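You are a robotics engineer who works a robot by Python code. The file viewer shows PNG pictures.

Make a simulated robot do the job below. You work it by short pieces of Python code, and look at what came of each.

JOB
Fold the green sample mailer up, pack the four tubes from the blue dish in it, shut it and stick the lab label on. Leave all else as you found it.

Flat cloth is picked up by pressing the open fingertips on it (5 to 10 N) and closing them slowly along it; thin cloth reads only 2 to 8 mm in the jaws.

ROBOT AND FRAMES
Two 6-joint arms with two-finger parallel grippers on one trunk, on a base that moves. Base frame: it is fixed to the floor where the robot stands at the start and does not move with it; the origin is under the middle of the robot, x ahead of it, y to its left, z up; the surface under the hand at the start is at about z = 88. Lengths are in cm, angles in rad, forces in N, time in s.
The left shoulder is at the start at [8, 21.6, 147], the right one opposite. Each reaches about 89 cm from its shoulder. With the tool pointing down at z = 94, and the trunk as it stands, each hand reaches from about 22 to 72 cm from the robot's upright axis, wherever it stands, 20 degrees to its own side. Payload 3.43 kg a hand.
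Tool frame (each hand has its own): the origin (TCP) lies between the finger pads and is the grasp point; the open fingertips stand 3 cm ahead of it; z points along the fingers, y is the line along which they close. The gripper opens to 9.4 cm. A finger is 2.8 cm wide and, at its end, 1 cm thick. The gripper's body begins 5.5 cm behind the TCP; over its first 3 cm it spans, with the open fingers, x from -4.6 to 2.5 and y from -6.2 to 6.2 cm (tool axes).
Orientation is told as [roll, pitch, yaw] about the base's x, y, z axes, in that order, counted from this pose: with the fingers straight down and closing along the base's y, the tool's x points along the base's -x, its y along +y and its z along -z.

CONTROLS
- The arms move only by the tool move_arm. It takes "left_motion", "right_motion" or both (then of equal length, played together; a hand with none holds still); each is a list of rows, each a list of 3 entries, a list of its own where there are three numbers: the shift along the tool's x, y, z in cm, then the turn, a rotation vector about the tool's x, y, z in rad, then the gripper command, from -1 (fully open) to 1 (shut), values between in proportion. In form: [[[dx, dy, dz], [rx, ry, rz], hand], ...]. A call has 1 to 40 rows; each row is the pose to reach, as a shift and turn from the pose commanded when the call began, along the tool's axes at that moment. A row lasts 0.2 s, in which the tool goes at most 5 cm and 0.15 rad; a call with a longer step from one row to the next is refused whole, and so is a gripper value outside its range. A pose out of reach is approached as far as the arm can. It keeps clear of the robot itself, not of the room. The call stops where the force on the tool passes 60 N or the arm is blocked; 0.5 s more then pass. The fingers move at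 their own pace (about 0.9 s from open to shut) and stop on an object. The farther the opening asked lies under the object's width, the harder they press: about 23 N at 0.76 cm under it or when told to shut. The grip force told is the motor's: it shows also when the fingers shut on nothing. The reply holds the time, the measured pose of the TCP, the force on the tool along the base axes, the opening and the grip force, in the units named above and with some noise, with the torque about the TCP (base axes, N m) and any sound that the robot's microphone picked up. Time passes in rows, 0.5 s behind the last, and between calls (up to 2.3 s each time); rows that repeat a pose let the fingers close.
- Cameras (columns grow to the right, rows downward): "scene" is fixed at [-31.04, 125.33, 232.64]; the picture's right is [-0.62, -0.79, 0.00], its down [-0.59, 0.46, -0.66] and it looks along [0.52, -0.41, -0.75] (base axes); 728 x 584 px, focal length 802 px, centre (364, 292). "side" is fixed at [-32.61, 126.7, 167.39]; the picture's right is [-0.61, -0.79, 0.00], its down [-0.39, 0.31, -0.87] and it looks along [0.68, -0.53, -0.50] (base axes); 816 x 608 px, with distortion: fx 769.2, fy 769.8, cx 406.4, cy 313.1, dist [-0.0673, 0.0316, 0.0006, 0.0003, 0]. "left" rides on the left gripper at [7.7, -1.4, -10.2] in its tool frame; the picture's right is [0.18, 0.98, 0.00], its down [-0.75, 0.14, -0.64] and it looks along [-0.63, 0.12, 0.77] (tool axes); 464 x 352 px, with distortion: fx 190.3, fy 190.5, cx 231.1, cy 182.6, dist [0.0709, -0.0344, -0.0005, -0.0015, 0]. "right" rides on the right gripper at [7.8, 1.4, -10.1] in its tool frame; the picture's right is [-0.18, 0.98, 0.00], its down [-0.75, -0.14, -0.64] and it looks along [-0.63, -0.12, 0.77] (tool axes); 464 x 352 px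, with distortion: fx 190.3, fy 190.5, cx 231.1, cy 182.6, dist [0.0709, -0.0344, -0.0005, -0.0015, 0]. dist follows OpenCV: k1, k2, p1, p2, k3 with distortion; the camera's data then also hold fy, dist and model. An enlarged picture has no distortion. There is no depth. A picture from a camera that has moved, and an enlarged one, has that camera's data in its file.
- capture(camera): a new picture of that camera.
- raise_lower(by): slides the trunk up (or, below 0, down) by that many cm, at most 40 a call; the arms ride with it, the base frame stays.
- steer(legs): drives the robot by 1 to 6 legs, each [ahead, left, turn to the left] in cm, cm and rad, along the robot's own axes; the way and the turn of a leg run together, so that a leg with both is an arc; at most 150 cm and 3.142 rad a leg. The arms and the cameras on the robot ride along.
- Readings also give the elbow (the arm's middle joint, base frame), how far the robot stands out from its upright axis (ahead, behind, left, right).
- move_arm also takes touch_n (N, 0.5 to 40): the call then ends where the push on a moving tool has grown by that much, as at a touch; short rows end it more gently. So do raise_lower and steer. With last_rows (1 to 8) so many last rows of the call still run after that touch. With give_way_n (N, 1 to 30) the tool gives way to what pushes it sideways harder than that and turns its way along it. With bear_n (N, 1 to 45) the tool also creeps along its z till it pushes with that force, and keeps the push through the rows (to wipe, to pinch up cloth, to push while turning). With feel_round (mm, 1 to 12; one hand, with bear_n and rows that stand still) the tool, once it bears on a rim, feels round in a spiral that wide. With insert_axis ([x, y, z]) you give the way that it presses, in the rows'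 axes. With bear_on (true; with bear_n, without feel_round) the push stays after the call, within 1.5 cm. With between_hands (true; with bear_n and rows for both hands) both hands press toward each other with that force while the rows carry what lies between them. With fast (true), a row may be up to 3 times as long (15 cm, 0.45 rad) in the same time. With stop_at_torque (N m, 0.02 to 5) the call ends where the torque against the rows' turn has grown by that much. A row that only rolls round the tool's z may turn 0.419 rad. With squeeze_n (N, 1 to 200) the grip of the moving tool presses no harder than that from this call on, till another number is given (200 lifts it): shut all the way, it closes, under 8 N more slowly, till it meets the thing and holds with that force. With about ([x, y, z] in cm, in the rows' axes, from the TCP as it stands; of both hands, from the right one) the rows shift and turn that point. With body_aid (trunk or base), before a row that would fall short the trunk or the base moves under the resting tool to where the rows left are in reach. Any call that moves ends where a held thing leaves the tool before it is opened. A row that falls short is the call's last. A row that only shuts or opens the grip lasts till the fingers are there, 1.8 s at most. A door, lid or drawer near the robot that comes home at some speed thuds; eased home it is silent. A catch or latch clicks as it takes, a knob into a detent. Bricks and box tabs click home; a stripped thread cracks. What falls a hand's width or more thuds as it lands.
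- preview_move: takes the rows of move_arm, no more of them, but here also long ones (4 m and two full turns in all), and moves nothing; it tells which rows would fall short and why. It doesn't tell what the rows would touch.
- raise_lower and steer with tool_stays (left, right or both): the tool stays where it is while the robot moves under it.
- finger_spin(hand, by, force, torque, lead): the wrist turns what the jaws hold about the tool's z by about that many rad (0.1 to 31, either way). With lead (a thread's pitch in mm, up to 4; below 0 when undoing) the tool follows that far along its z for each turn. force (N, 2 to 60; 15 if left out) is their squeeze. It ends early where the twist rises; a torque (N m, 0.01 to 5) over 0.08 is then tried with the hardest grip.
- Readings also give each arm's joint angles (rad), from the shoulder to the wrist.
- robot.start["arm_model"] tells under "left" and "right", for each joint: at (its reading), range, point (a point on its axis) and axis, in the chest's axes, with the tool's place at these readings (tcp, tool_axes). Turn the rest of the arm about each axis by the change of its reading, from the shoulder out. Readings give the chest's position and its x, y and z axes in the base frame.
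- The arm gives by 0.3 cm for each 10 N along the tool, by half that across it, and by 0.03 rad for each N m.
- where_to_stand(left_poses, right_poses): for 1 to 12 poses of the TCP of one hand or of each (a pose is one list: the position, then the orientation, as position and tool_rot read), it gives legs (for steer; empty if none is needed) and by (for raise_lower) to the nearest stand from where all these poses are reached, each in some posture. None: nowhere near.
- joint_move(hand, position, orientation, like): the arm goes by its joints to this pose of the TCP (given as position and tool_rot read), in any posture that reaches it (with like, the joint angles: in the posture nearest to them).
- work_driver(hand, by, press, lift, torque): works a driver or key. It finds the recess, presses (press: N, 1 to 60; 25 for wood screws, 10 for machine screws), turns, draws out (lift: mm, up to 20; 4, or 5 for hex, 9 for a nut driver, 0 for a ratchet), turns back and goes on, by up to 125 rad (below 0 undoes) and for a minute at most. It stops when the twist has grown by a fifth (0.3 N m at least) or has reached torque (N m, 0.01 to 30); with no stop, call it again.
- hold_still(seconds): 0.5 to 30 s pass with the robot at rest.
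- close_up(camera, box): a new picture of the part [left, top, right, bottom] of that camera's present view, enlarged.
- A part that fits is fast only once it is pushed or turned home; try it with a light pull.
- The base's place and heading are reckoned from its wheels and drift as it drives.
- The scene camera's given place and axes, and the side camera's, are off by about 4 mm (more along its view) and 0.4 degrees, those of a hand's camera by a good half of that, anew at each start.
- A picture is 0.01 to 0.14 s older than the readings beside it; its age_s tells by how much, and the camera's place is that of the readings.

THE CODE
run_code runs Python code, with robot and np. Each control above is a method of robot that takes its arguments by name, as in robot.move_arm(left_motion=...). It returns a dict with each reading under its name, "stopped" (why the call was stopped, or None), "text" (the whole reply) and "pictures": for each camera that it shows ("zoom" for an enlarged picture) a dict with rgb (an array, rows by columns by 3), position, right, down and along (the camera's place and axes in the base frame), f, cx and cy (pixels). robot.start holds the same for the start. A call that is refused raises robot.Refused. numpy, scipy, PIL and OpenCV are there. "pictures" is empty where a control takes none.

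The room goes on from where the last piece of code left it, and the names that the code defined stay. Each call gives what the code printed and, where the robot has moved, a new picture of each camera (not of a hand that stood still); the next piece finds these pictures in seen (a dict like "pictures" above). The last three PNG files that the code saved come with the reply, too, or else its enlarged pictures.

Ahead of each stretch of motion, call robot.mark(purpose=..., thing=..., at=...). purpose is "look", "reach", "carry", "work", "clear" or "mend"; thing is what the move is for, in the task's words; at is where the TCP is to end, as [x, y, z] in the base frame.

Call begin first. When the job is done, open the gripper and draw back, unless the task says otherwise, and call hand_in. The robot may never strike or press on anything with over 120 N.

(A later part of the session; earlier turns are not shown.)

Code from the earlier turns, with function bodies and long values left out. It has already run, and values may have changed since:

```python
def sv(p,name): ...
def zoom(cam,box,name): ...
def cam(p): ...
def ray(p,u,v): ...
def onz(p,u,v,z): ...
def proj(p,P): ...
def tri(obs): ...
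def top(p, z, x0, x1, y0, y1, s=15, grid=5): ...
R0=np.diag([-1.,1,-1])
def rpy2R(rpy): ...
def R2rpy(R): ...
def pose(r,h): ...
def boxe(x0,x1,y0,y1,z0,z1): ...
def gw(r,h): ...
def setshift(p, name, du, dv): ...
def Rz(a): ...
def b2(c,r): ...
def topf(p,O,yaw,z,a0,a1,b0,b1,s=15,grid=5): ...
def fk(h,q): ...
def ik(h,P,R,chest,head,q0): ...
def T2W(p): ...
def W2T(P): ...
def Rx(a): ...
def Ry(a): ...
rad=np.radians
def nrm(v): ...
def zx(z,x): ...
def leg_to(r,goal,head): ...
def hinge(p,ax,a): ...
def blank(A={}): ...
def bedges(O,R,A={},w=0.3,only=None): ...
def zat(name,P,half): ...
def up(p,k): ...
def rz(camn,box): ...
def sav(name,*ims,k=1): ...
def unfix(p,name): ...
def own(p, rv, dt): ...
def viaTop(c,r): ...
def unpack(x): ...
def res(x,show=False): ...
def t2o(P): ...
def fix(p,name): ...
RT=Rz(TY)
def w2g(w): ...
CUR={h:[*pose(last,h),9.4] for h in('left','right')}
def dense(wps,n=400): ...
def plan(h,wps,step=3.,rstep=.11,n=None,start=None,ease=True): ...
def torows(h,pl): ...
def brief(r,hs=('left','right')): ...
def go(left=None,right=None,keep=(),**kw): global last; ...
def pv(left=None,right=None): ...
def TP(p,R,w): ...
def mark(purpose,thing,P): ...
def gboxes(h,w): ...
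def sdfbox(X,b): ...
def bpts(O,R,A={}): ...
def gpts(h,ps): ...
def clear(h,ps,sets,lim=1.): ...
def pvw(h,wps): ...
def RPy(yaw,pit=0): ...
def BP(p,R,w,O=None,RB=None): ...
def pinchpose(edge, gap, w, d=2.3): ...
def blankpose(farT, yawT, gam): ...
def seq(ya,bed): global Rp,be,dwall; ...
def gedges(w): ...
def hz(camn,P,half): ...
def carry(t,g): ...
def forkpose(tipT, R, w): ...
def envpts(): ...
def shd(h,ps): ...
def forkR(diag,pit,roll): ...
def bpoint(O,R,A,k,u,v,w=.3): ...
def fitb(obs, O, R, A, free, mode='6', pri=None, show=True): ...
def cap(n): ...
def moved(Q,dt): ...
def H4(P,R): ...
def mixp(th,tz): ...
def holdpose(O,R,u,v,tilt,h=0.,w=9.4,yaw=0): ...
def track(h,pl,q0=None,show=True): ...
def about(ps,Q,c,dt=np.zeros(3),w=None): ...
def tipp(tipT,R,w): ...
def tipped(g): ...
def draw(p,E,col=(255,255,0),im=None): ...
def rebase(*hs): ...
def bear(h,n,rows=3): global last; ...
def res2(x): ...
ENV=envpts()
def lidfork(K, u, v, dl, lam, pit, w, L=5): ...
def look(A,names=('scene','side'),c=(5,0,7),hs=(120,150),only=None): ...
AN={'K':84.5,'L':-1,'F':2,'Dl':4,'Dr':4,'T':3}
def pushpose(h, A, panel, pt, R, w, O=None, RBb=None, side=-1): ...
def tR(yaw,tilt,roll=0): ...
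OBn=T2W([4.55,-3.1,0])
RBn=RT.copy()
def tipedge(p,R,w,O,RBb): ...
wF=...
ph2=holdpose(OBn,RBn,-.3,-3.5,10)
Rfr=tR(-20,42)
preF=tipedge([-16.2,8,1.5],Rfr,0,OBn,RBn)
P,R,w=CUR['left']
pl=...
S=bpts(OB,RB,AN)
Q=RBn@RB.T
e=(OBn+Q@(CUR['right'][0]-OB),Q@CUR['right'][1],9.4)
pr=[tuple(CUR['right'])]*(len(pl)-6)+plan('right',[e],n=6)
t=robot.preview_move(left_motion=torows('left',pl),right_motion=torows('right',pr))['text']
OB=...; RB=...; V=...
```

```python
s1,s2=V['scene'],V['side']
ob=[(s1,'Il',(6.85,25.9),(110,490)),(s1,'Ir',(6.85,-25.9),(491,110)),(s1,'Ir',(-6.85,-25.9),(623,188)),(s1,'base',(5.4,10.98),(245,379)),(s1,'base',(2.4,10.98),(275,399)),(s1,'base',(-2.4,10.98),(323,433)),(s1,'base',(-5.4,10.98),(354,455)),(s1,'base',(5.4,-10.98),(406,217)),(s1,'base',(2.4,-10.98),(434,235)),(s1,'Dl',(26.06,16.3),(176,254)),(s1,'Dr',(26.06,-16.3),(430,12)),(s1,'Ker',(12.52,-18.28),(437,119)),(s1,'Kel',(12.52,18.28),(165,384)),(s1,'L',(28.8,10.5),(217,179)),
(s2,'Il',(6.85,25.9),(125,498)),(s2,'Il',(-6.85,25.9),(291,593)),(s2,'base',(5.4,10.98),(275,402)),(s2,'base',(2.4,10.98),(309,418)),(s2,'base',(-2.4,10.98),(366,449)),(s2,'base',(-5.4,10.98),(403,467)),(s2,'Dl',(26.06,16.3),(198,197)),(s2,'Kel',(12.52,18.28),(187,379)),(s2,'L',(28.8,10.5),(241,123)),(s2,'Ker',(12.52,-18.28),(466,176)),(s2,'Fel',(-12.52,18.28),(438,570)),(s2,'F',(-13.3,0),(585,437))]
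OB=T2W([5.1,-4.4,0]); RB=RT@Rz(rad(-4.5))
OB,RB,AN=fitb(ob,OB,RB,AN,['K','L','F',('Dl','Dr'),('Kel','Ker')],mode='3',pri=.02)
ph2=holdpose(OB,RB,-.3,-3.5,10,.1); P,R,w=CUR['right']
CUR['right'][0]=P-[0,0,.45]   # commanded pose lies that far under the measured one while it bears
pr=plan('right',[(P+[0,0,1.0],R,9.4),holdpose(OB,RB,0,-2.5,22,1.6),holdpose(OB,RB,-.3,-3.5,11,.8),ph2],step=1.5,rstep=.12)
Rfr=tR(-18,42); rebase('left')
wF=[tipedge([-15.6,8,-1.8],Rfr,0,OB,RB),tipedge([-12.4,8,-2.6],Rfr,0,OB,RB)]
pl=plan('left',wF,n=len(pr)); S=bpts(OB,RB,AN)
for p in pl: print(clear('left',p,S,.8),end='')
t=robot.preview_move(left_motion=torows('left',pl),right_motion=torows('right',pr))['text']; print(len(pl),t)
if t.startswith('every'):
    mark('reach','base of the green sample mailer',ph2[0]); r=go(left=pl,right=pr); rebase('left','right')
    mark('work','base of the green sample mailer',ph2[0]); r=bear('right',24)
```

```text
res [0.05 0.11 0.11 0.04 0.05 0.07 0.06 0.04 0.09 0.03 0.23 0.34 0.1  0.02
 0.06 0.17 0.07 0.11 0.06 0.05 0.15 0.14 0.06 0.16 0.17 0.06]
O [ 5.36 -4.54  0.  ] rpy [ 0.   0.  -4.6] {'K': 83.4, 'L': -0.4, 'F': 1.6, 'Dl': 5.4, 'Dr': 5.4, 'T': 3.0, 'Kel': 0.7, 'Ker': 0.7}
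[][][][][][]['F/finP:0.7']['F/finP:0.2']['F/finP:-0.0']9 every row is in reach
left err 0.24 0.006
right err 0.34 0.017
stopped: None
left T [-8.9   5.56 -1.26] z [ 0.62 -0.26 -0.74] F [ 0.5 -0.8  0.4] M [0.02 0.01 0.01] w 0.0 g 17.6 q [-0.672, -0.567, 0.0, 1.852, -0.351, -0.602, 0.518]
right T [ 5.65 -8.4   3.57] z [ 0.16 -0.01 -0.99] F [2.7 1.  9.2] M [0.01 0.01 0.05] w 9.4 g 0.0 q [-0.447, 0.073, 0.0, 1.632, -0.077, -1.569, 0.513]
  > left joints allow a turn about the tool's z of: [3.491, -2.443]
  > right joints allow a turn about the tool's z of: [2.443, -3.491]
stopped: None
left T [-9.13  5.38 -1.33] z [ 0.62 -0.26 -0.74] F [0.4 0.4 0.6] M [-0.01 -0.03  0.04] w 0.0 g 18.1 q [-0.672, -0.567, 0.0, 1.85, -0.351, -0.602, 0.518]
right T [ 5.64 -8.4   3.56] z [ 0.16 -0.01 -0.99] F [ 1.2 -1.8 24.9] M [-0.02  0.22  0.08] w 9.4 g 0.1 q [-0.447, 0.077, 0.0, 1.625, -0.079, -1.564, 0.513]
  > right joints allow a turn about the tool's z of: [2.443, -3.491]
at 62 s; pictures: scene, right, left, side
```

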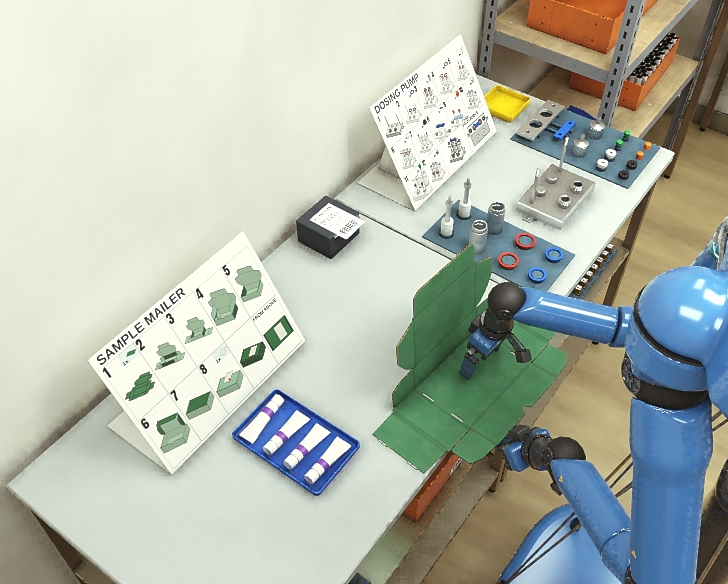

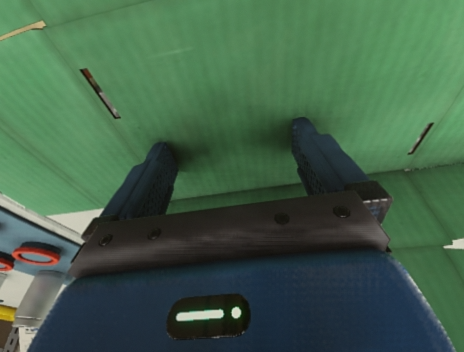

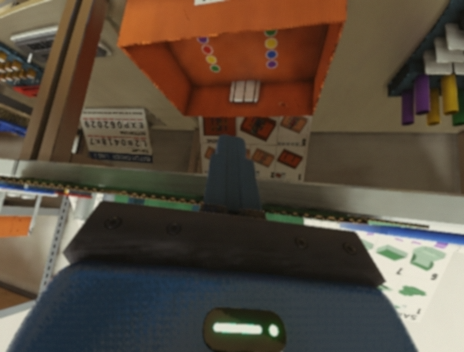

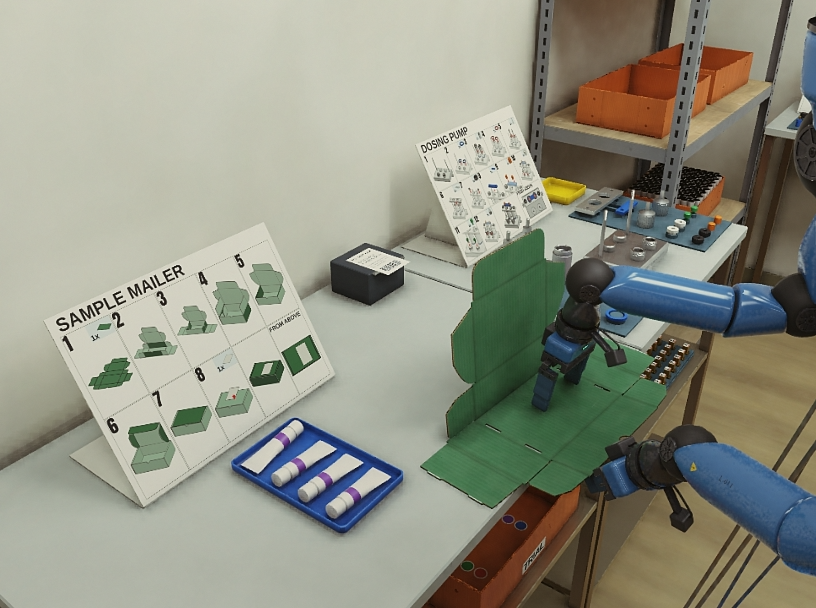

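```python
rebase('left','right')
fs=(8,25,45,65,85,100,115,128)
wF=[pushpose('left',{'F':f},'F',(-12.6,8),tR(-18+10*min(1,f/90),42+5*min(1,f/90)),0) for f in fs]
oth=gpts('right',CUR['right'])
for f,p in zip(fs,wF):
    S=bpts(OB,RB,{**AN,'F':f}); S['other']=oth; print(f,W2T(p[0]).round(1),clear('left',p,S,1.2),clear('right',CUR['right'],{n:S[n] for n in('F','K','L','T')},2))
pl=plan('left',wF,step=1.3); pl+=[pl[-1]]
pb=pushpose('left',{'F':78},'F',(-12.9,8.5),tR(-10,45),0)
pl2=plan('left',[wF[-3],pb],start=pl[-1],step=1.6)
t=robot.preview_move(left_motion=torows('left',pl+pl2))['text']; print(t)
if t.startswith('every'):
    mark('work','front wall of the green sample mailer',pl[-1][0]); r=go(left=pl,keep=('left',))
    V=look({**AN,'F':128},names=('side',),c=(-4,5,4),hs=(80,100)); sav('a.png',draw(V['side'],bedges(OB,RB,{**AN,'F':128},w=.15),(255,0,0)))
    r=go(left=pl2,keep=('left',))
    AN['F']=88; V=look(AN,c=(-3,5,4),hs=(90,110))
```

```text
8 [-9.7  5.4  0.1] ['F/finP:0.0'] ['table:0.4']
25 [-9.6  4.9  2.7] ['F/tipP:0.0'] ['table:0.4']
45 [-8.4  4.5  4.8] ['F/tipP:0.0'] ['table:0.4']
65 [-7.   4.3  5.9] ['F/tipP:0.1'] ['table:0.4']
85 [-5.3  4.1  6.3] ['F/tipP:0.1'] ['table:0.4']
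100 [-3.9  4.   6.3] ['F/tipP:0.1'] ['table:0.4']
115 [-2.6  3.9  6.1] ['F/tipP:0.1'] ['table:0.4']
128 [-1.1  3.8  6. ] ['F/tipP:0.1'] ['F/finM:1.9', 'table:0.4']
every row is in reach
left err 0.34 0.007
stopped: None
left T [-1.22  4.04  6.22] z [ 0.71 -0.16 -0.69] F [-4.7  0.2 -0.2] M [0.01 0.07 0.02] w 0.0 g 17.8 q [-0.614, -0.433, 0.0, 1.981, -0.4, -0.82, 0.569]
right T [ 5.67 -8.38  3.56] z [ 0.16 -0.02 -0.99] F [ 1.8 -1.7 23.1] M [-0.03  0.15 -0.03] w 9.4 g 0.1 q [-0.447, 0.079, 0.0, 1.623, -0.079, -1.564, 0.517]
  > left joints allow a turn about the tool's z of: [3.491, -2.443]
left err 0.22 0.004
stopped: None
left T [-5.72  4.66  6.51] z [ 0.68 -0.18 -0.71] F [-0.4  1.2  0.5] M [0.01 0.01 0.  ] w 0.0 g 18.2 q [-0.698, -0.539, 0.0, 2.07, -0.426, -0.848, 0.63]
right T [ 5.68 -8.38  3.55] z [ 0.16 -0.01 -0.99] F [ 0.1 -1.8 22.3] M [-0.06  0.17 -0.08] w 9.4 g 0.0 q [-0.447, 0.079, 0.0, 1.623, -0.077, -1.566, 0.517]
  > left joints allow a turn about the tool's z of: [3.491, -2.269]
at 67 s; pictures: scene, left, side, a.png, b.png, c.png
```

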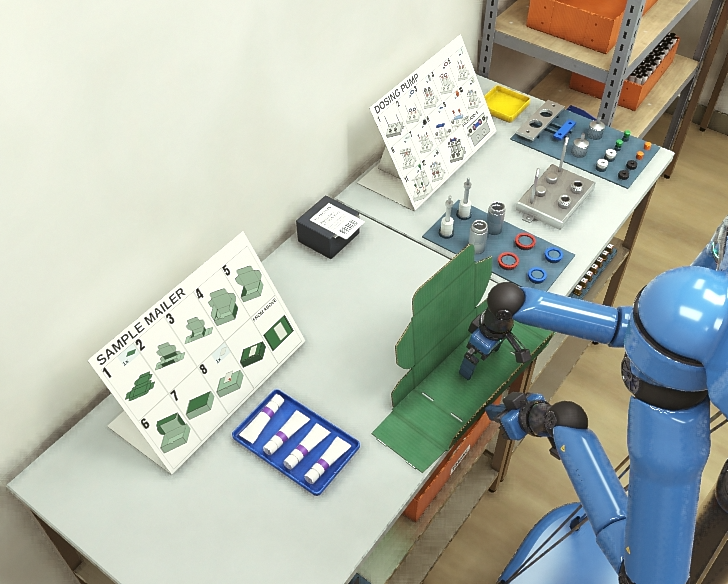

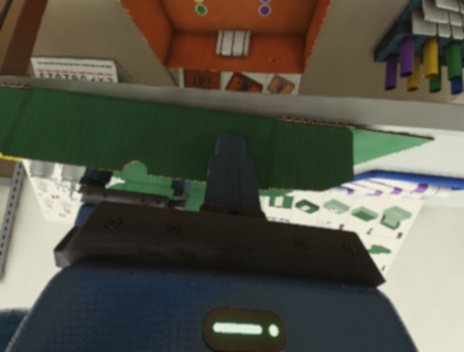

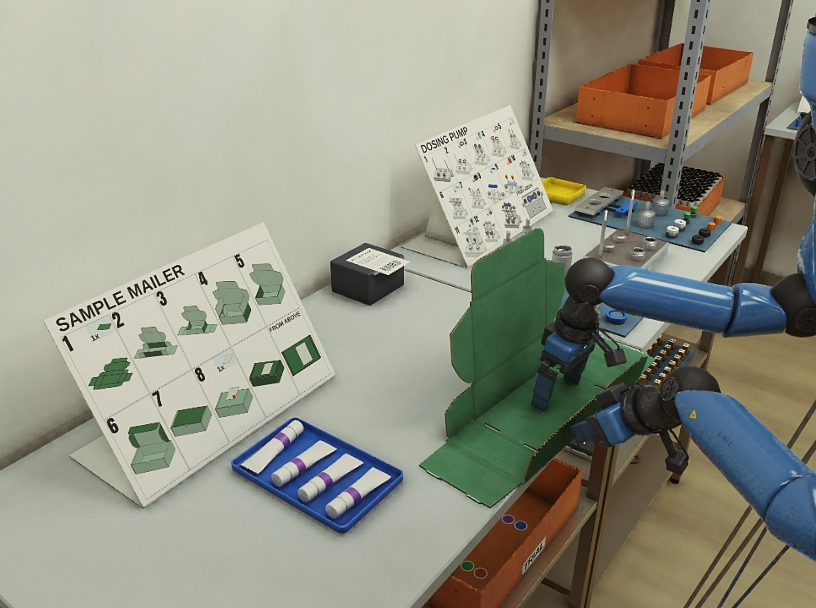

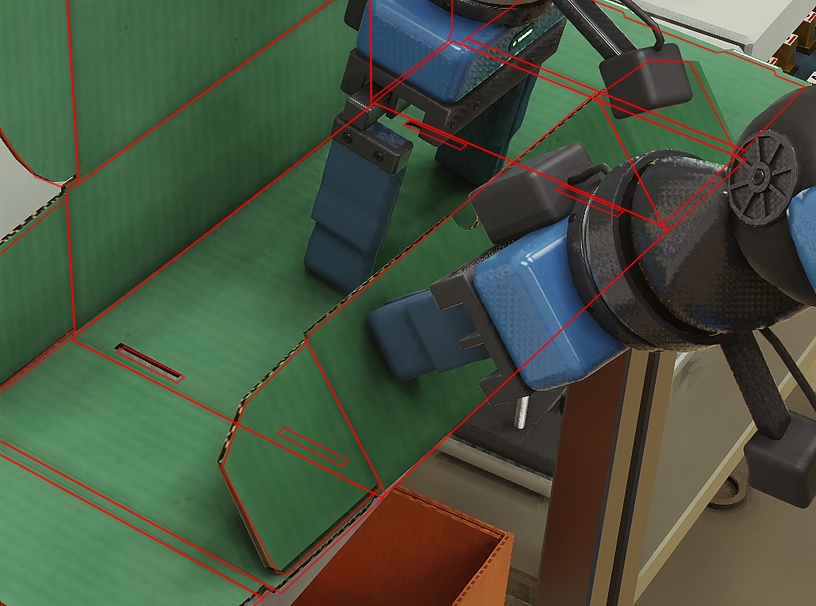

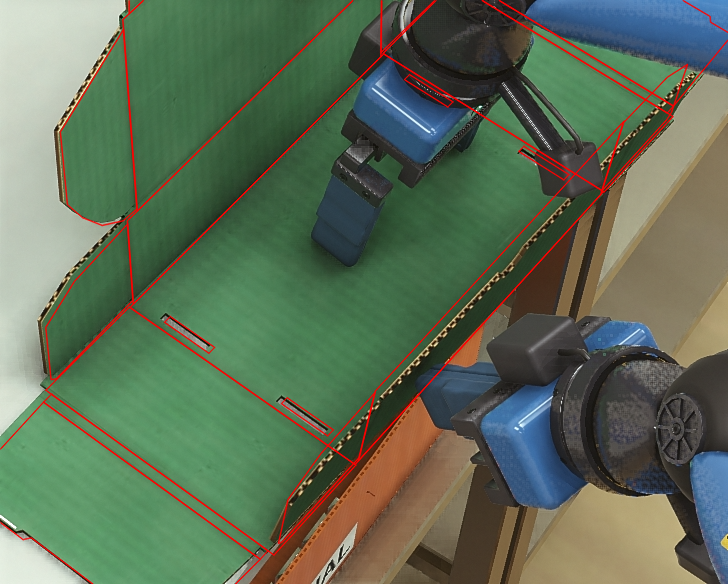

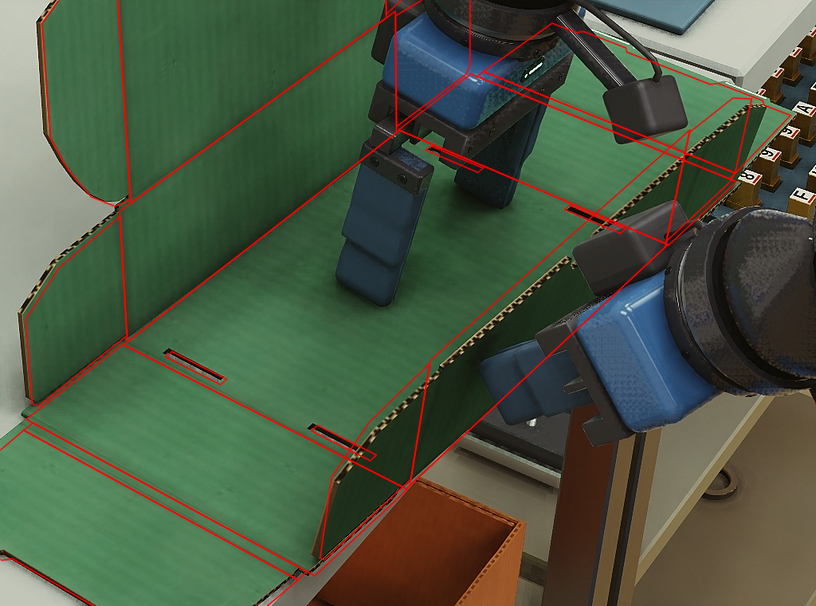

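```python
s1,s2=V['scene'],V['side']; m=.15
ob=[(s1,'Fel',(-12.52,18.28,m),(288,506)),(s1,'Fel',(-13.8,15.8,m),(325,456)),(s1,'Fer',(-12.52,-18.28,m),(697,73)),(s1,'base',(5.4,10.98),(163,315)),(s1,'base',(2.4,10.98),(210,346)),(s1,'base',(-2.4,10.98),(280,398)),(s1,'base',(-5.4,10.98),(328,430)),(s1,'base',(-2.4,-10.98),(520,150)),(s1,'Kel',(12.52,18.28,m),(41,318)),(s1,'Dl',(26.06,16.3,m),(58,128)),
(s2,'Fel',(-12.52,18.28,m),(332,483)),(s2,'Fel',(-13.8,15.8,m),(365,444)),(s2,'F',(-14.25,11.32,m),(436,376)),(s2,'Fer',(-12.52,-18.28,m),(763,105)),(s2,'base',(5.4,10.98),(166,350)),(s2,'base',(2.4,10.98),(221,376)),(s2,'base',(-2.4,10.98),(310,425)),(s2,'base',(-2.4,-10.98),(567,208)),(s2,'Kel',(12.52,18.28,m),(22,310)),(s2,'Dl',(26.06,16.3,m),(41,22)),(s2,'Ir',(-6.85,-25.9),(799,113))]
OB,RB,AN=fitb(ob,OB,RB,AN,['K','F'],mode='3',pri=.01)
rebase('left'); print(clear('left',CUR['left'],bpts(OB,RB,AN),2))
P,R,w=CUR['left']; sav('a.png',up(hz('left',P+R[:,2]*3,45),2))
```

```text
res [0.17 0.15 0.02 0.07 0.11 0.03 0.15 0.13 0.19 0.06 0.12 0.78 0.39 0.08
 0.05 0.14 0.06 0.07 0.18 0.11 0.21]
O [ 5.43 -4.56  0.  ] rpy [ 0.   0.  -5.5] {'K': 83.9, 'L': -0.4, 'F': 82.2, 'Dl': 5.4, 'Dr': 5.4, 'T': 3.0, 'Kel': 0.7, 'Ker': 0.7}
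['F/tipP:0.5']
at 67 s; pictures: a.png
```

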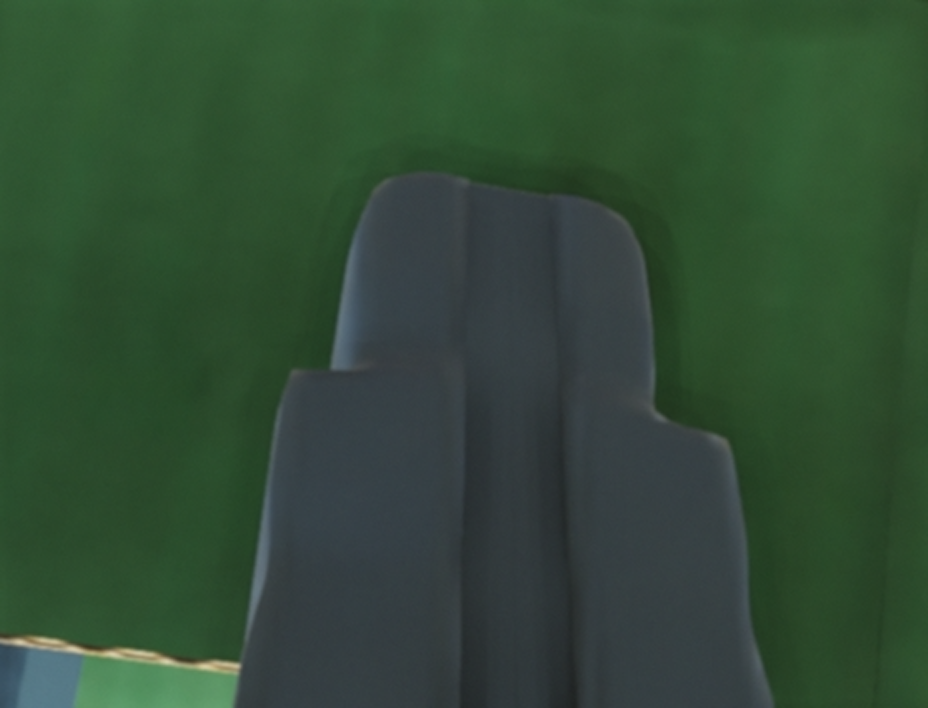

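```python
rebase('left','right'); oth=gpts('right',CUR['right'])
fs=(84,100,118,133)
wF=[pushpose('left',{'F':f},'F',(-12.8,v),tR(-10,45+5*(f-84)/50),0) for f,v in zip(fs,(6,5.5,5.5,5.5))]
for f,p in zip(fs,wF):
    S=bpts(OB,RB,{**AN,'F':f}); S['other']=oth; print(f,W2T(p[0]).round(1),clear('left',p,S,1.8),clear('right',CUR['right'],{n:S[n] for n in('F','K','L','T')},2))
pl=plan('left',wF,step=1.3); pl+=[pl[-1]]
pb=pushpose('left',{'F':76},'F',(-12.6,8.5),tR(-12,42),0)
pl2=plan('left',[wF[1],pb],start=pl[-1],step=1.6)
t=robot.preview_move(left_motion=torows('left',pl+pl2))['text']; print(t)
if t.startswith('every'):
    mark('work','front wall of the green sample mailer',pl[-1][0]); r=go(left=pl+pl2,keep=('left',))
    AN['F']=88; V=look(AN,c=(-3,5,4),hs=(90,110))
```

```text
84 [-5.4  2.2  6.6] ['F/tipP:0.1'] ['table:0.4']
100 [-4.   1.6  6.5] ['F/tipP:0.1'] ['table:0.4']
118 [-2.3  1.5  6.1] ['F/tipP:0.1', 'other/body:1.7'] ['table:0.4']
133 [-0.2  1.2  6.5] ['F/tipP:0.1', 'other/body:1.7'] ['F/finP:1.5', 'table:0.4']
every row is in reach
left err 0.46 0.004
stopped: None
left T [-5.75  5.06  6.8 ] z [ 0.64 -0.21 -0.74] F [0.7 0.2 0.5] M [ 0.    0.01 -0.03] w 0.0 g 18.3 q [-0.63, -0.539, 0.0, 2.096, -0.291, -0.873, 0.445]
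right T [ 5.67 -8.37  3.55] z [ 0.16 -0.01 -0.99] F [ 0.7 -1.6 22.1] M [-0.04  0.21 -0.08] w 9.4 g 0.1 q [-0.447, 0.079, 0.0, 1.623, -0.077, -1.566, 0.517]
  > left joints allow a turn about the tool's z of: [3.316, -2.443]
at 71 s; pictures: scene, left, side, b.png, c.png
```

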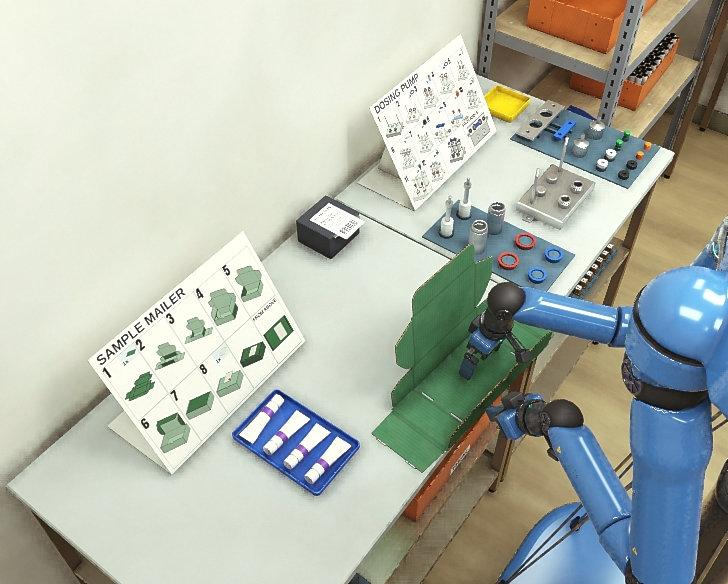

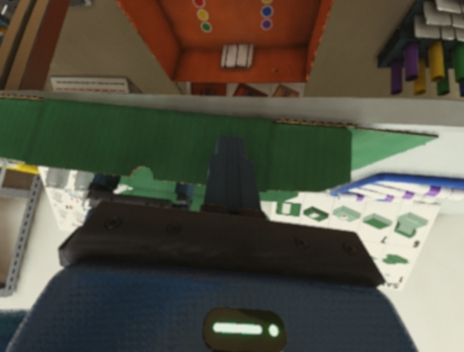

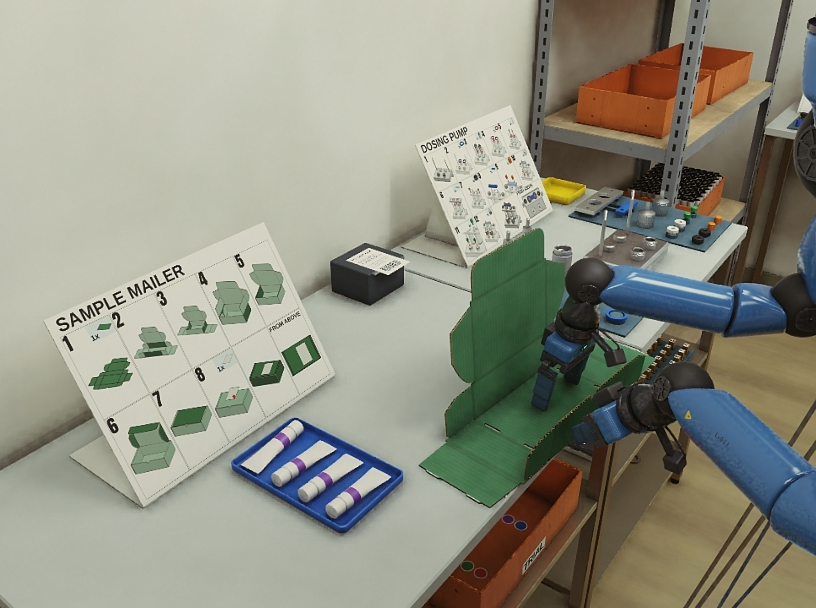

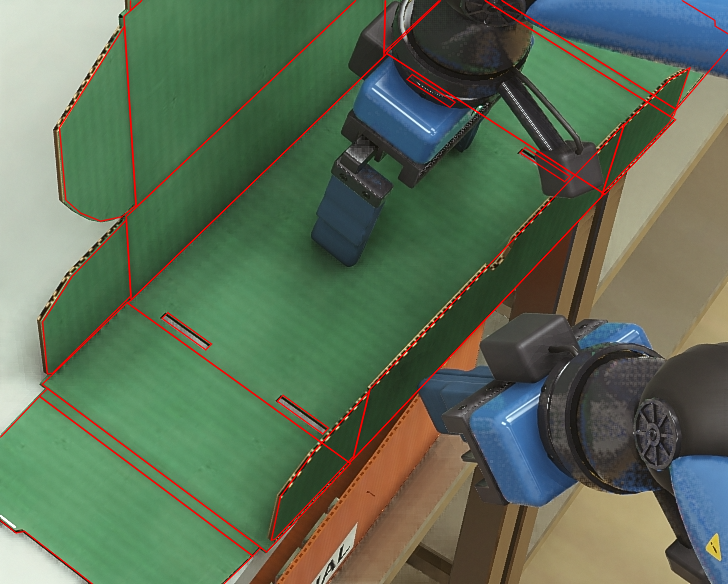

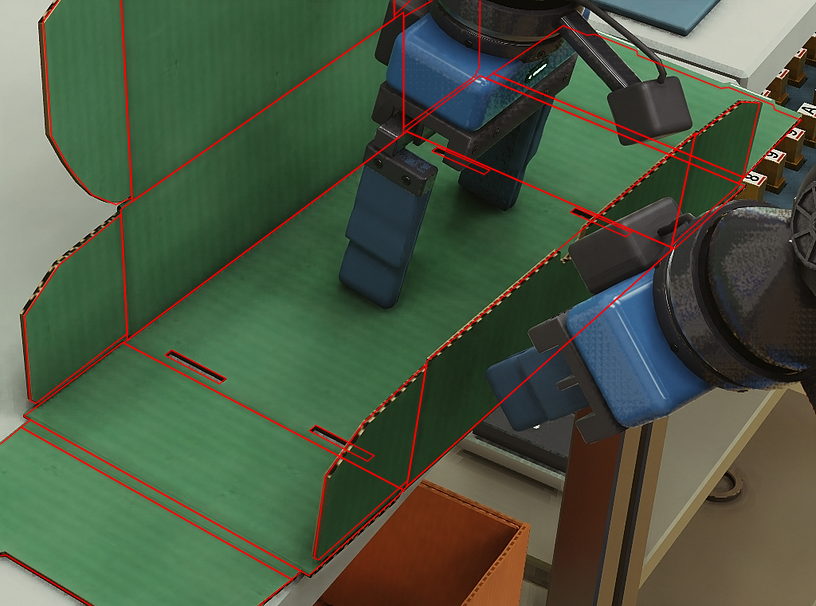

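```python
rebase('left','right'); oth=gpts('right',CUR['right'])
def chk(h,ps,A,lim=1.2,skip=()):
    S=bpts(OB,RB,A); S['other']=gpts('right' if h=='left' else 'left',CUR['right' if h=='left' else 'left']); S['env']=ENV
    return [c for c in clear(h,ps,S,lim) if not c.startswith(skip or 'zzz')]
def offs(p,d): return (p[0]+RB@np.array(d,float),p[1],p[2])
es=(0,30,60,90,112,134)
wE=[pushpose('left',{**AN,'Fel':e},'Fel',(-10.2,16.5),tR(-8-e*.5,32-e*.03),0) for e in es]
for e,p in zip(es,wE): print(e,W2T(p[0]).round(1),chk('left',p,{**AN,'Fel':e}))
pre=offs(wE[0],[-1,-1,0])
pl=plan('left',[pre],step=2.2); pl=pl[:-1]+plan('left',wE,start=pl[-2],step=1.4,rstep=.12); pl+=[pl[-1]]
pb=pushpose('left',{**AN,'Fel':72},'Fel',(-10.6,16.8),tR(-62,24),0)
pl2=plan('left',[wE[4],pb],start=pl[-1],step=1.8,rstep=.12)
for p in pl[:5]: print(chk('left',p,AN))
t=robot.preview_move(left_motion=torows('left',pl+pl2))['text']; print(len(pl),len(pl2),t)
if t.startswith('every'):
    mark('work','front left ear of the green sample mailer',pl[-1][0]); r=go(left=pl,keep=('left',))
    V=look({**AN,'Fel':134},names=('scene',),c=(-3,8,4),hs=(70,100)); sav('a.png',draw(V['scene'],bedges(OB,RB,{**AN,'Fel':134},w=.15),(255,0,0)))
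    r=go(left=pl2,keep=('left',))
    AN['Fel']=92; V=look(AN,c=(-3,8,4),hs=(70,90))
```

```text
0 [-3.5 12.6  4.7] ['Fel/tipP:0.1']
30 [-0.2 13.6  4.9] ['Fel/tipM:0.1']
60 [ 2.5 12.4  5. ] ['Fel/tipM:0.2']
90 [ 3.8 10.   5. ] ['Fel/tipM:0.2']
112 [3.9 8.  5.1] ['Fel/tipM:0.2']
134 [3.2 6.3 5.1] ['Fel/tipM:0.3']
['F/tipP:1.1']
['F/tipP:1.1', 'Fel/tipP:1.1']
['Fel/tipP:1.0']
['Fel/tipP:1.0']
['Fel/tipP:0.8']
19 6 every row is in reach
left err 0.32 0.004
stopped: None
left T [3.15 6.23 4.77] z [ 0.08 -0.46 -0.89] F [1.1 1.  0.9] M [-0.   -0.01  0.02] w 0.0 g 18.1 q [-0.084, -0.056, 0.0, 1.751, 0.468, -1.56, -1.279]
right T [ 5.67 -8.37  3.55] z [ 0.16 -0.01 -0.99] F [ 1.2 -1.2 23.9] M [-0.04  0.19 -0.06] w 9.4 g 0.0 q [-0.447, 0.079, 0.0, 1.623, -0.077, -1.567, 0.517]
  > left joints allow a turn about the tool's z of: [1.571, -4.189]
left err 0.42 0.007
stopped: None
left T [ 4.11 11.21  5.3 ] z [ 0.15 -0.37 -0.92] F [ 0.4 -0.3 -0.6] M [ 0.01 -0.02  0.01] w 0.0 g 17.7 q [0.014, -0.079, 0.0, 1.808, 0.38, -1.566, -1.145]
right T [ 5.67 -8.37  3.55] z [ 0.16 -0.01 -0.99] F [ 0.4 -1.5 23.3] M [-0.04  0.19 -0.05] w 9.4 g 0.0 q [-0.447, 0.079, 0.0, 1.623, -0.077, -1.567, 0.517]
  > left joints allow a turn about the tool's z of: [1.745, -4.014]
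at 76 s; pictures: scene, left, side, a.png, b.png, c.png
```

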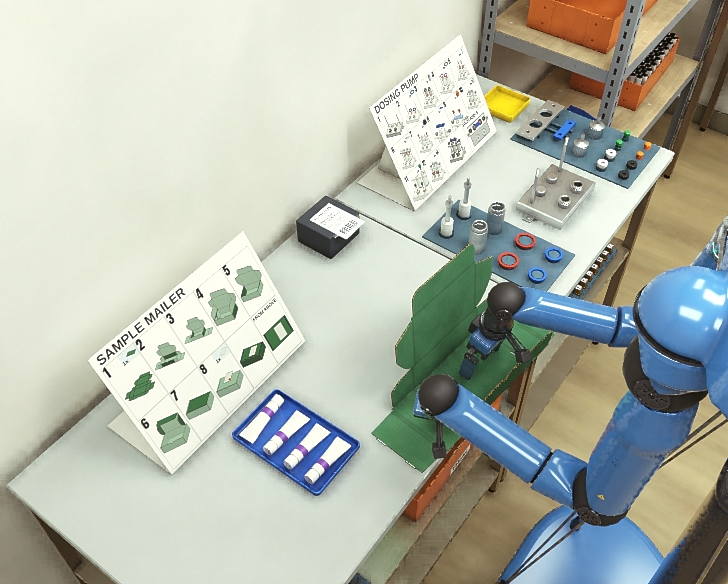

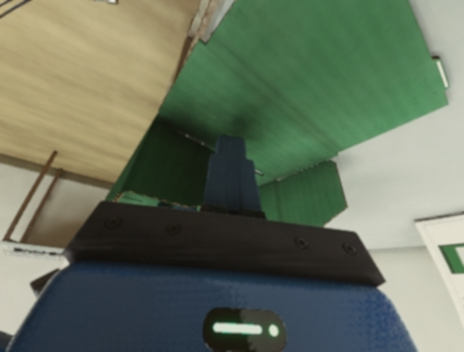

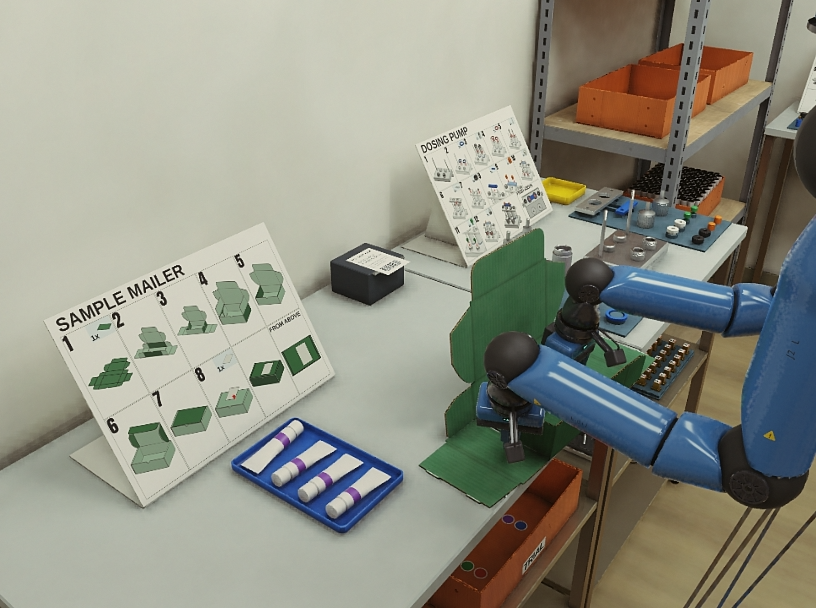

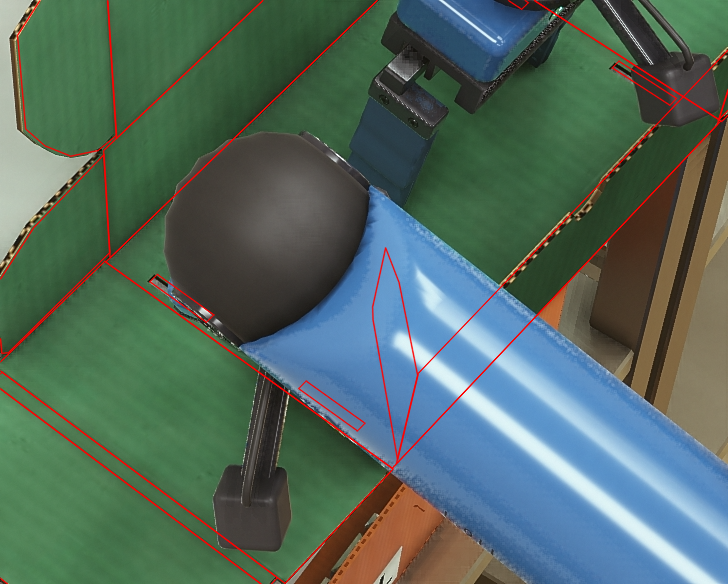

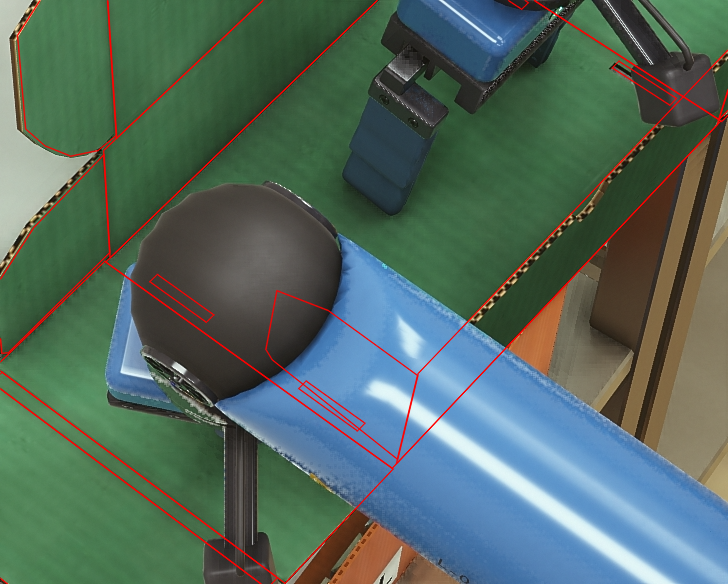

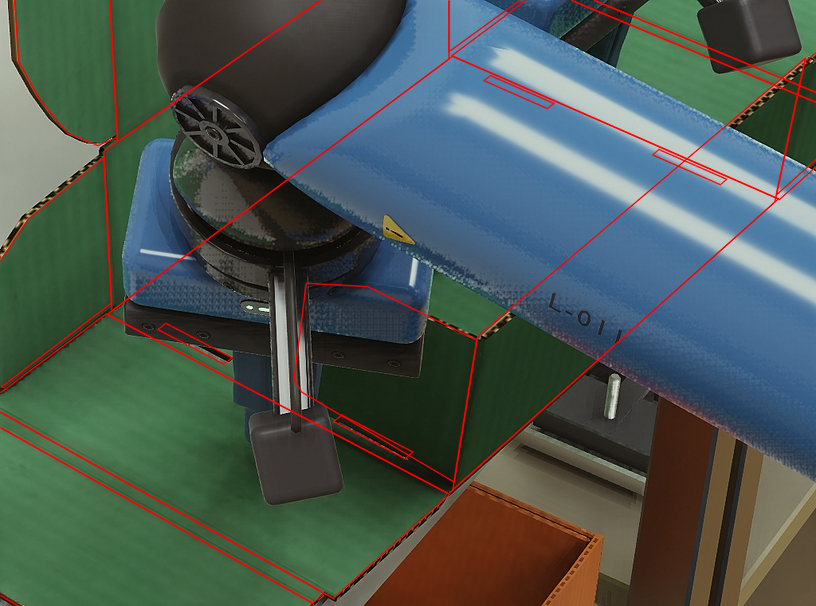

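```python
rebase('left','right')
def tipB(p,R,w): return (OB+RB@(np.array(p,float)-R[:,2]*3),RB@R,w)
pl=plan('left',[tipB([1.5,20,3.2],tR(-60,14,30),0),tipB([6.5,23,2.6],tR(-50,4,45),0),tipB([9.4,22.8,1.5],tR(0,0),0),tipB([9.4,22.7,.7],tR(0,0),0)],step=2.4,rstep=.13)
for p in pl: print(chk('left',p,AN,1.),end='')
t=robot.preview_move(left_motion=torows('left',pl))['text']; print(len(pl),t)
if t.startswith('every'):
    mark('reach','left side panel of the green sample mailer',pl[-1][0]); r=go(left=pl); rebase('left')
    r=go(left=plan('left',[tipB([9.4,22.7,-.4],tR(0,0),0)],step=.2,ease=False),touch_n=2.5)
    V=look(AN,c=(0,12,4),hs=(80,100))
```

```text
[][][][][][][][][][][][][][][]['Dl/body:1.0']['Dl/body:0.9'][][][][]['Il/tipM:1.0', 'table:0.7']22 every row is in reach
left err 0.43 0.007
stopped: None
left T [16.89 17.01  4.11] z [ 0. -0. -1.] F [0.1 0.2 0.2] M [-0.02  0.03  0.02] w 0.0 g 18.2 q [-0.023, 0.379, 0.0, 1.234, 0.002, -1.611, -0.054]
right T [ 5.67 -8.37  3.55] z [ 0.16 -0.01 -0.99] F [-0.3 -2.  23.7] M [ 0.02  0.2  -0.09] w 9.4 g 0.0 q [-0.447, 0.079, 0.0, 1.623, -0.077, -1.567, 0.517]
  > left joints allow a turn about the tool's z of: [2.793, -2.967]
left err 0.53 0.004
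stopped: stopped in row 7 (left hand): the force on the tool changed by as much as was asked; the commanded pose now lies on the row's line, as far along as the tool got
left T [16.97 17.25  3.12] z [ 0. -0. -1.] F [-0.1 -0.7  0.1] M [-0.01  0.01  0.01] w 0.0 g 18.1 q [-0.019, 0.384, 0.0, 1.197, 0.002, -1.58, -0.059]
right T [ 5.67 -8.37  3.55] z [ 0.16 -0.01 -0.99] F [ 1.1 -0.5 23.4] M [-0.06  0.16 -0.04] w 9.4 g 0.0 q [-0.447, 0.079, 0.0, 1.623, -0.077, -1.567, 0.517]
  > left joints allow a turn about the tool's z of: [2.793, -2.967]
  > stopped in row 7 (left hand): the force on the tool changed by as much as was asked; the commanded pose now lies on the row's line, as far along as the tool got
at 83 s; pictures: scene, left, side, b.png, c.png
```

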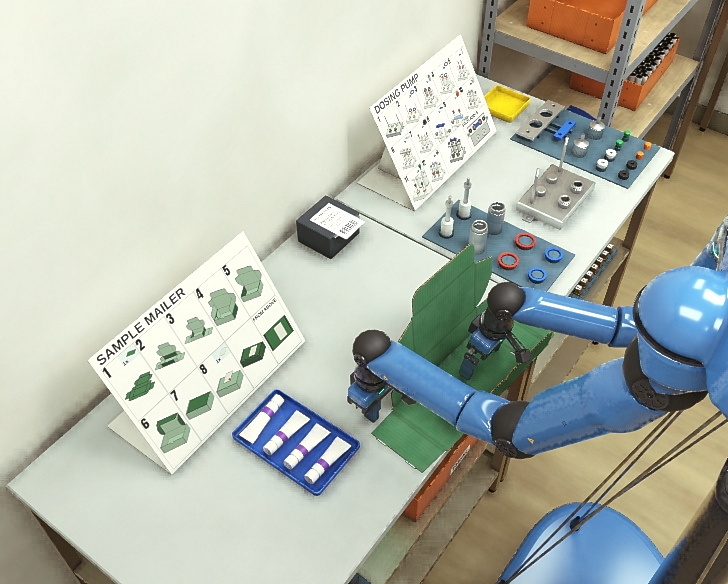

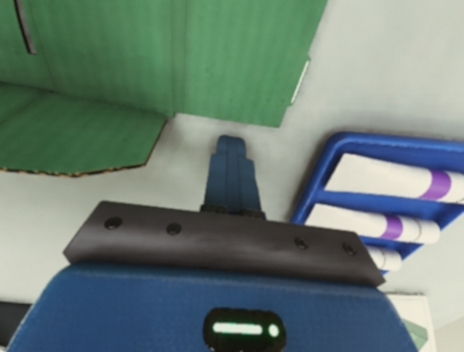

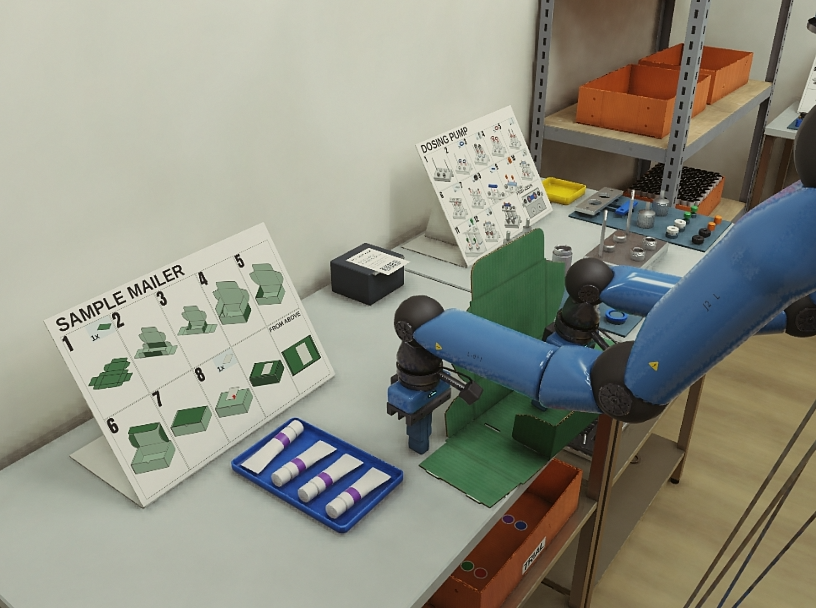

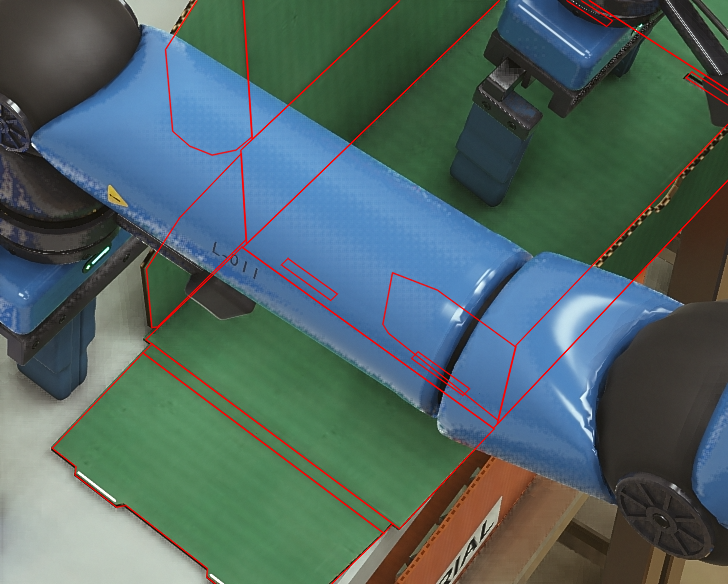

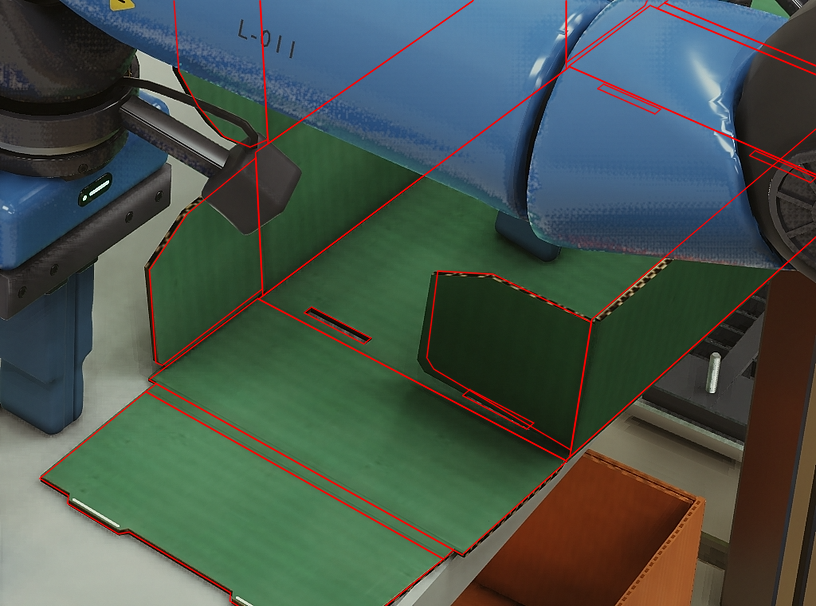

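```python
AN['Fel']=89; rebase('left'); P,R,w=CUR['left']
e=(P+RT@np.array([-4.0,.15,0.0]),Rz(rad(4))@R,0)
mark('work','left side panel of the green sample mailer',e[0]); r=go(left=plan('left',[e],step=.55),keep=('left',))
Q=Rz(rad(5.5)); c=OB+RB@np.array([0,-6,0]); OB=c+Q@(OB-c); RB=Q@RB
V=look(AN,c=(0,8,4),hs=(110,130))
```

```text
left err 0.39 0.013
stopped: None
left T [13.32 17.54  3.18] z [ 0.01 -0.   -1.  ] F [6.2 1.7 0.1] M [ 0.06 -0.22 -0.02] w 0.0 g 18.0 q [-0.017, 0.265, 0.0, 1.375, 0.002, -1.632, -0.002]
right T [ 5.41 -8.33  3.56] z [ 0.15 -0.01 -0.99] F [-6.2 -1.2 23.7] M [0.05 0.39 0.58] w 9.39 g 0.1 q [-0.443, 0.077, 0.0, 1.627, -0.066, -1.576, 0.49]
  > left joints allow a turn about the tool's z of: [2.967, -2.967]
at 85 s; pictures: scene, left, side, b.png, c.png
```

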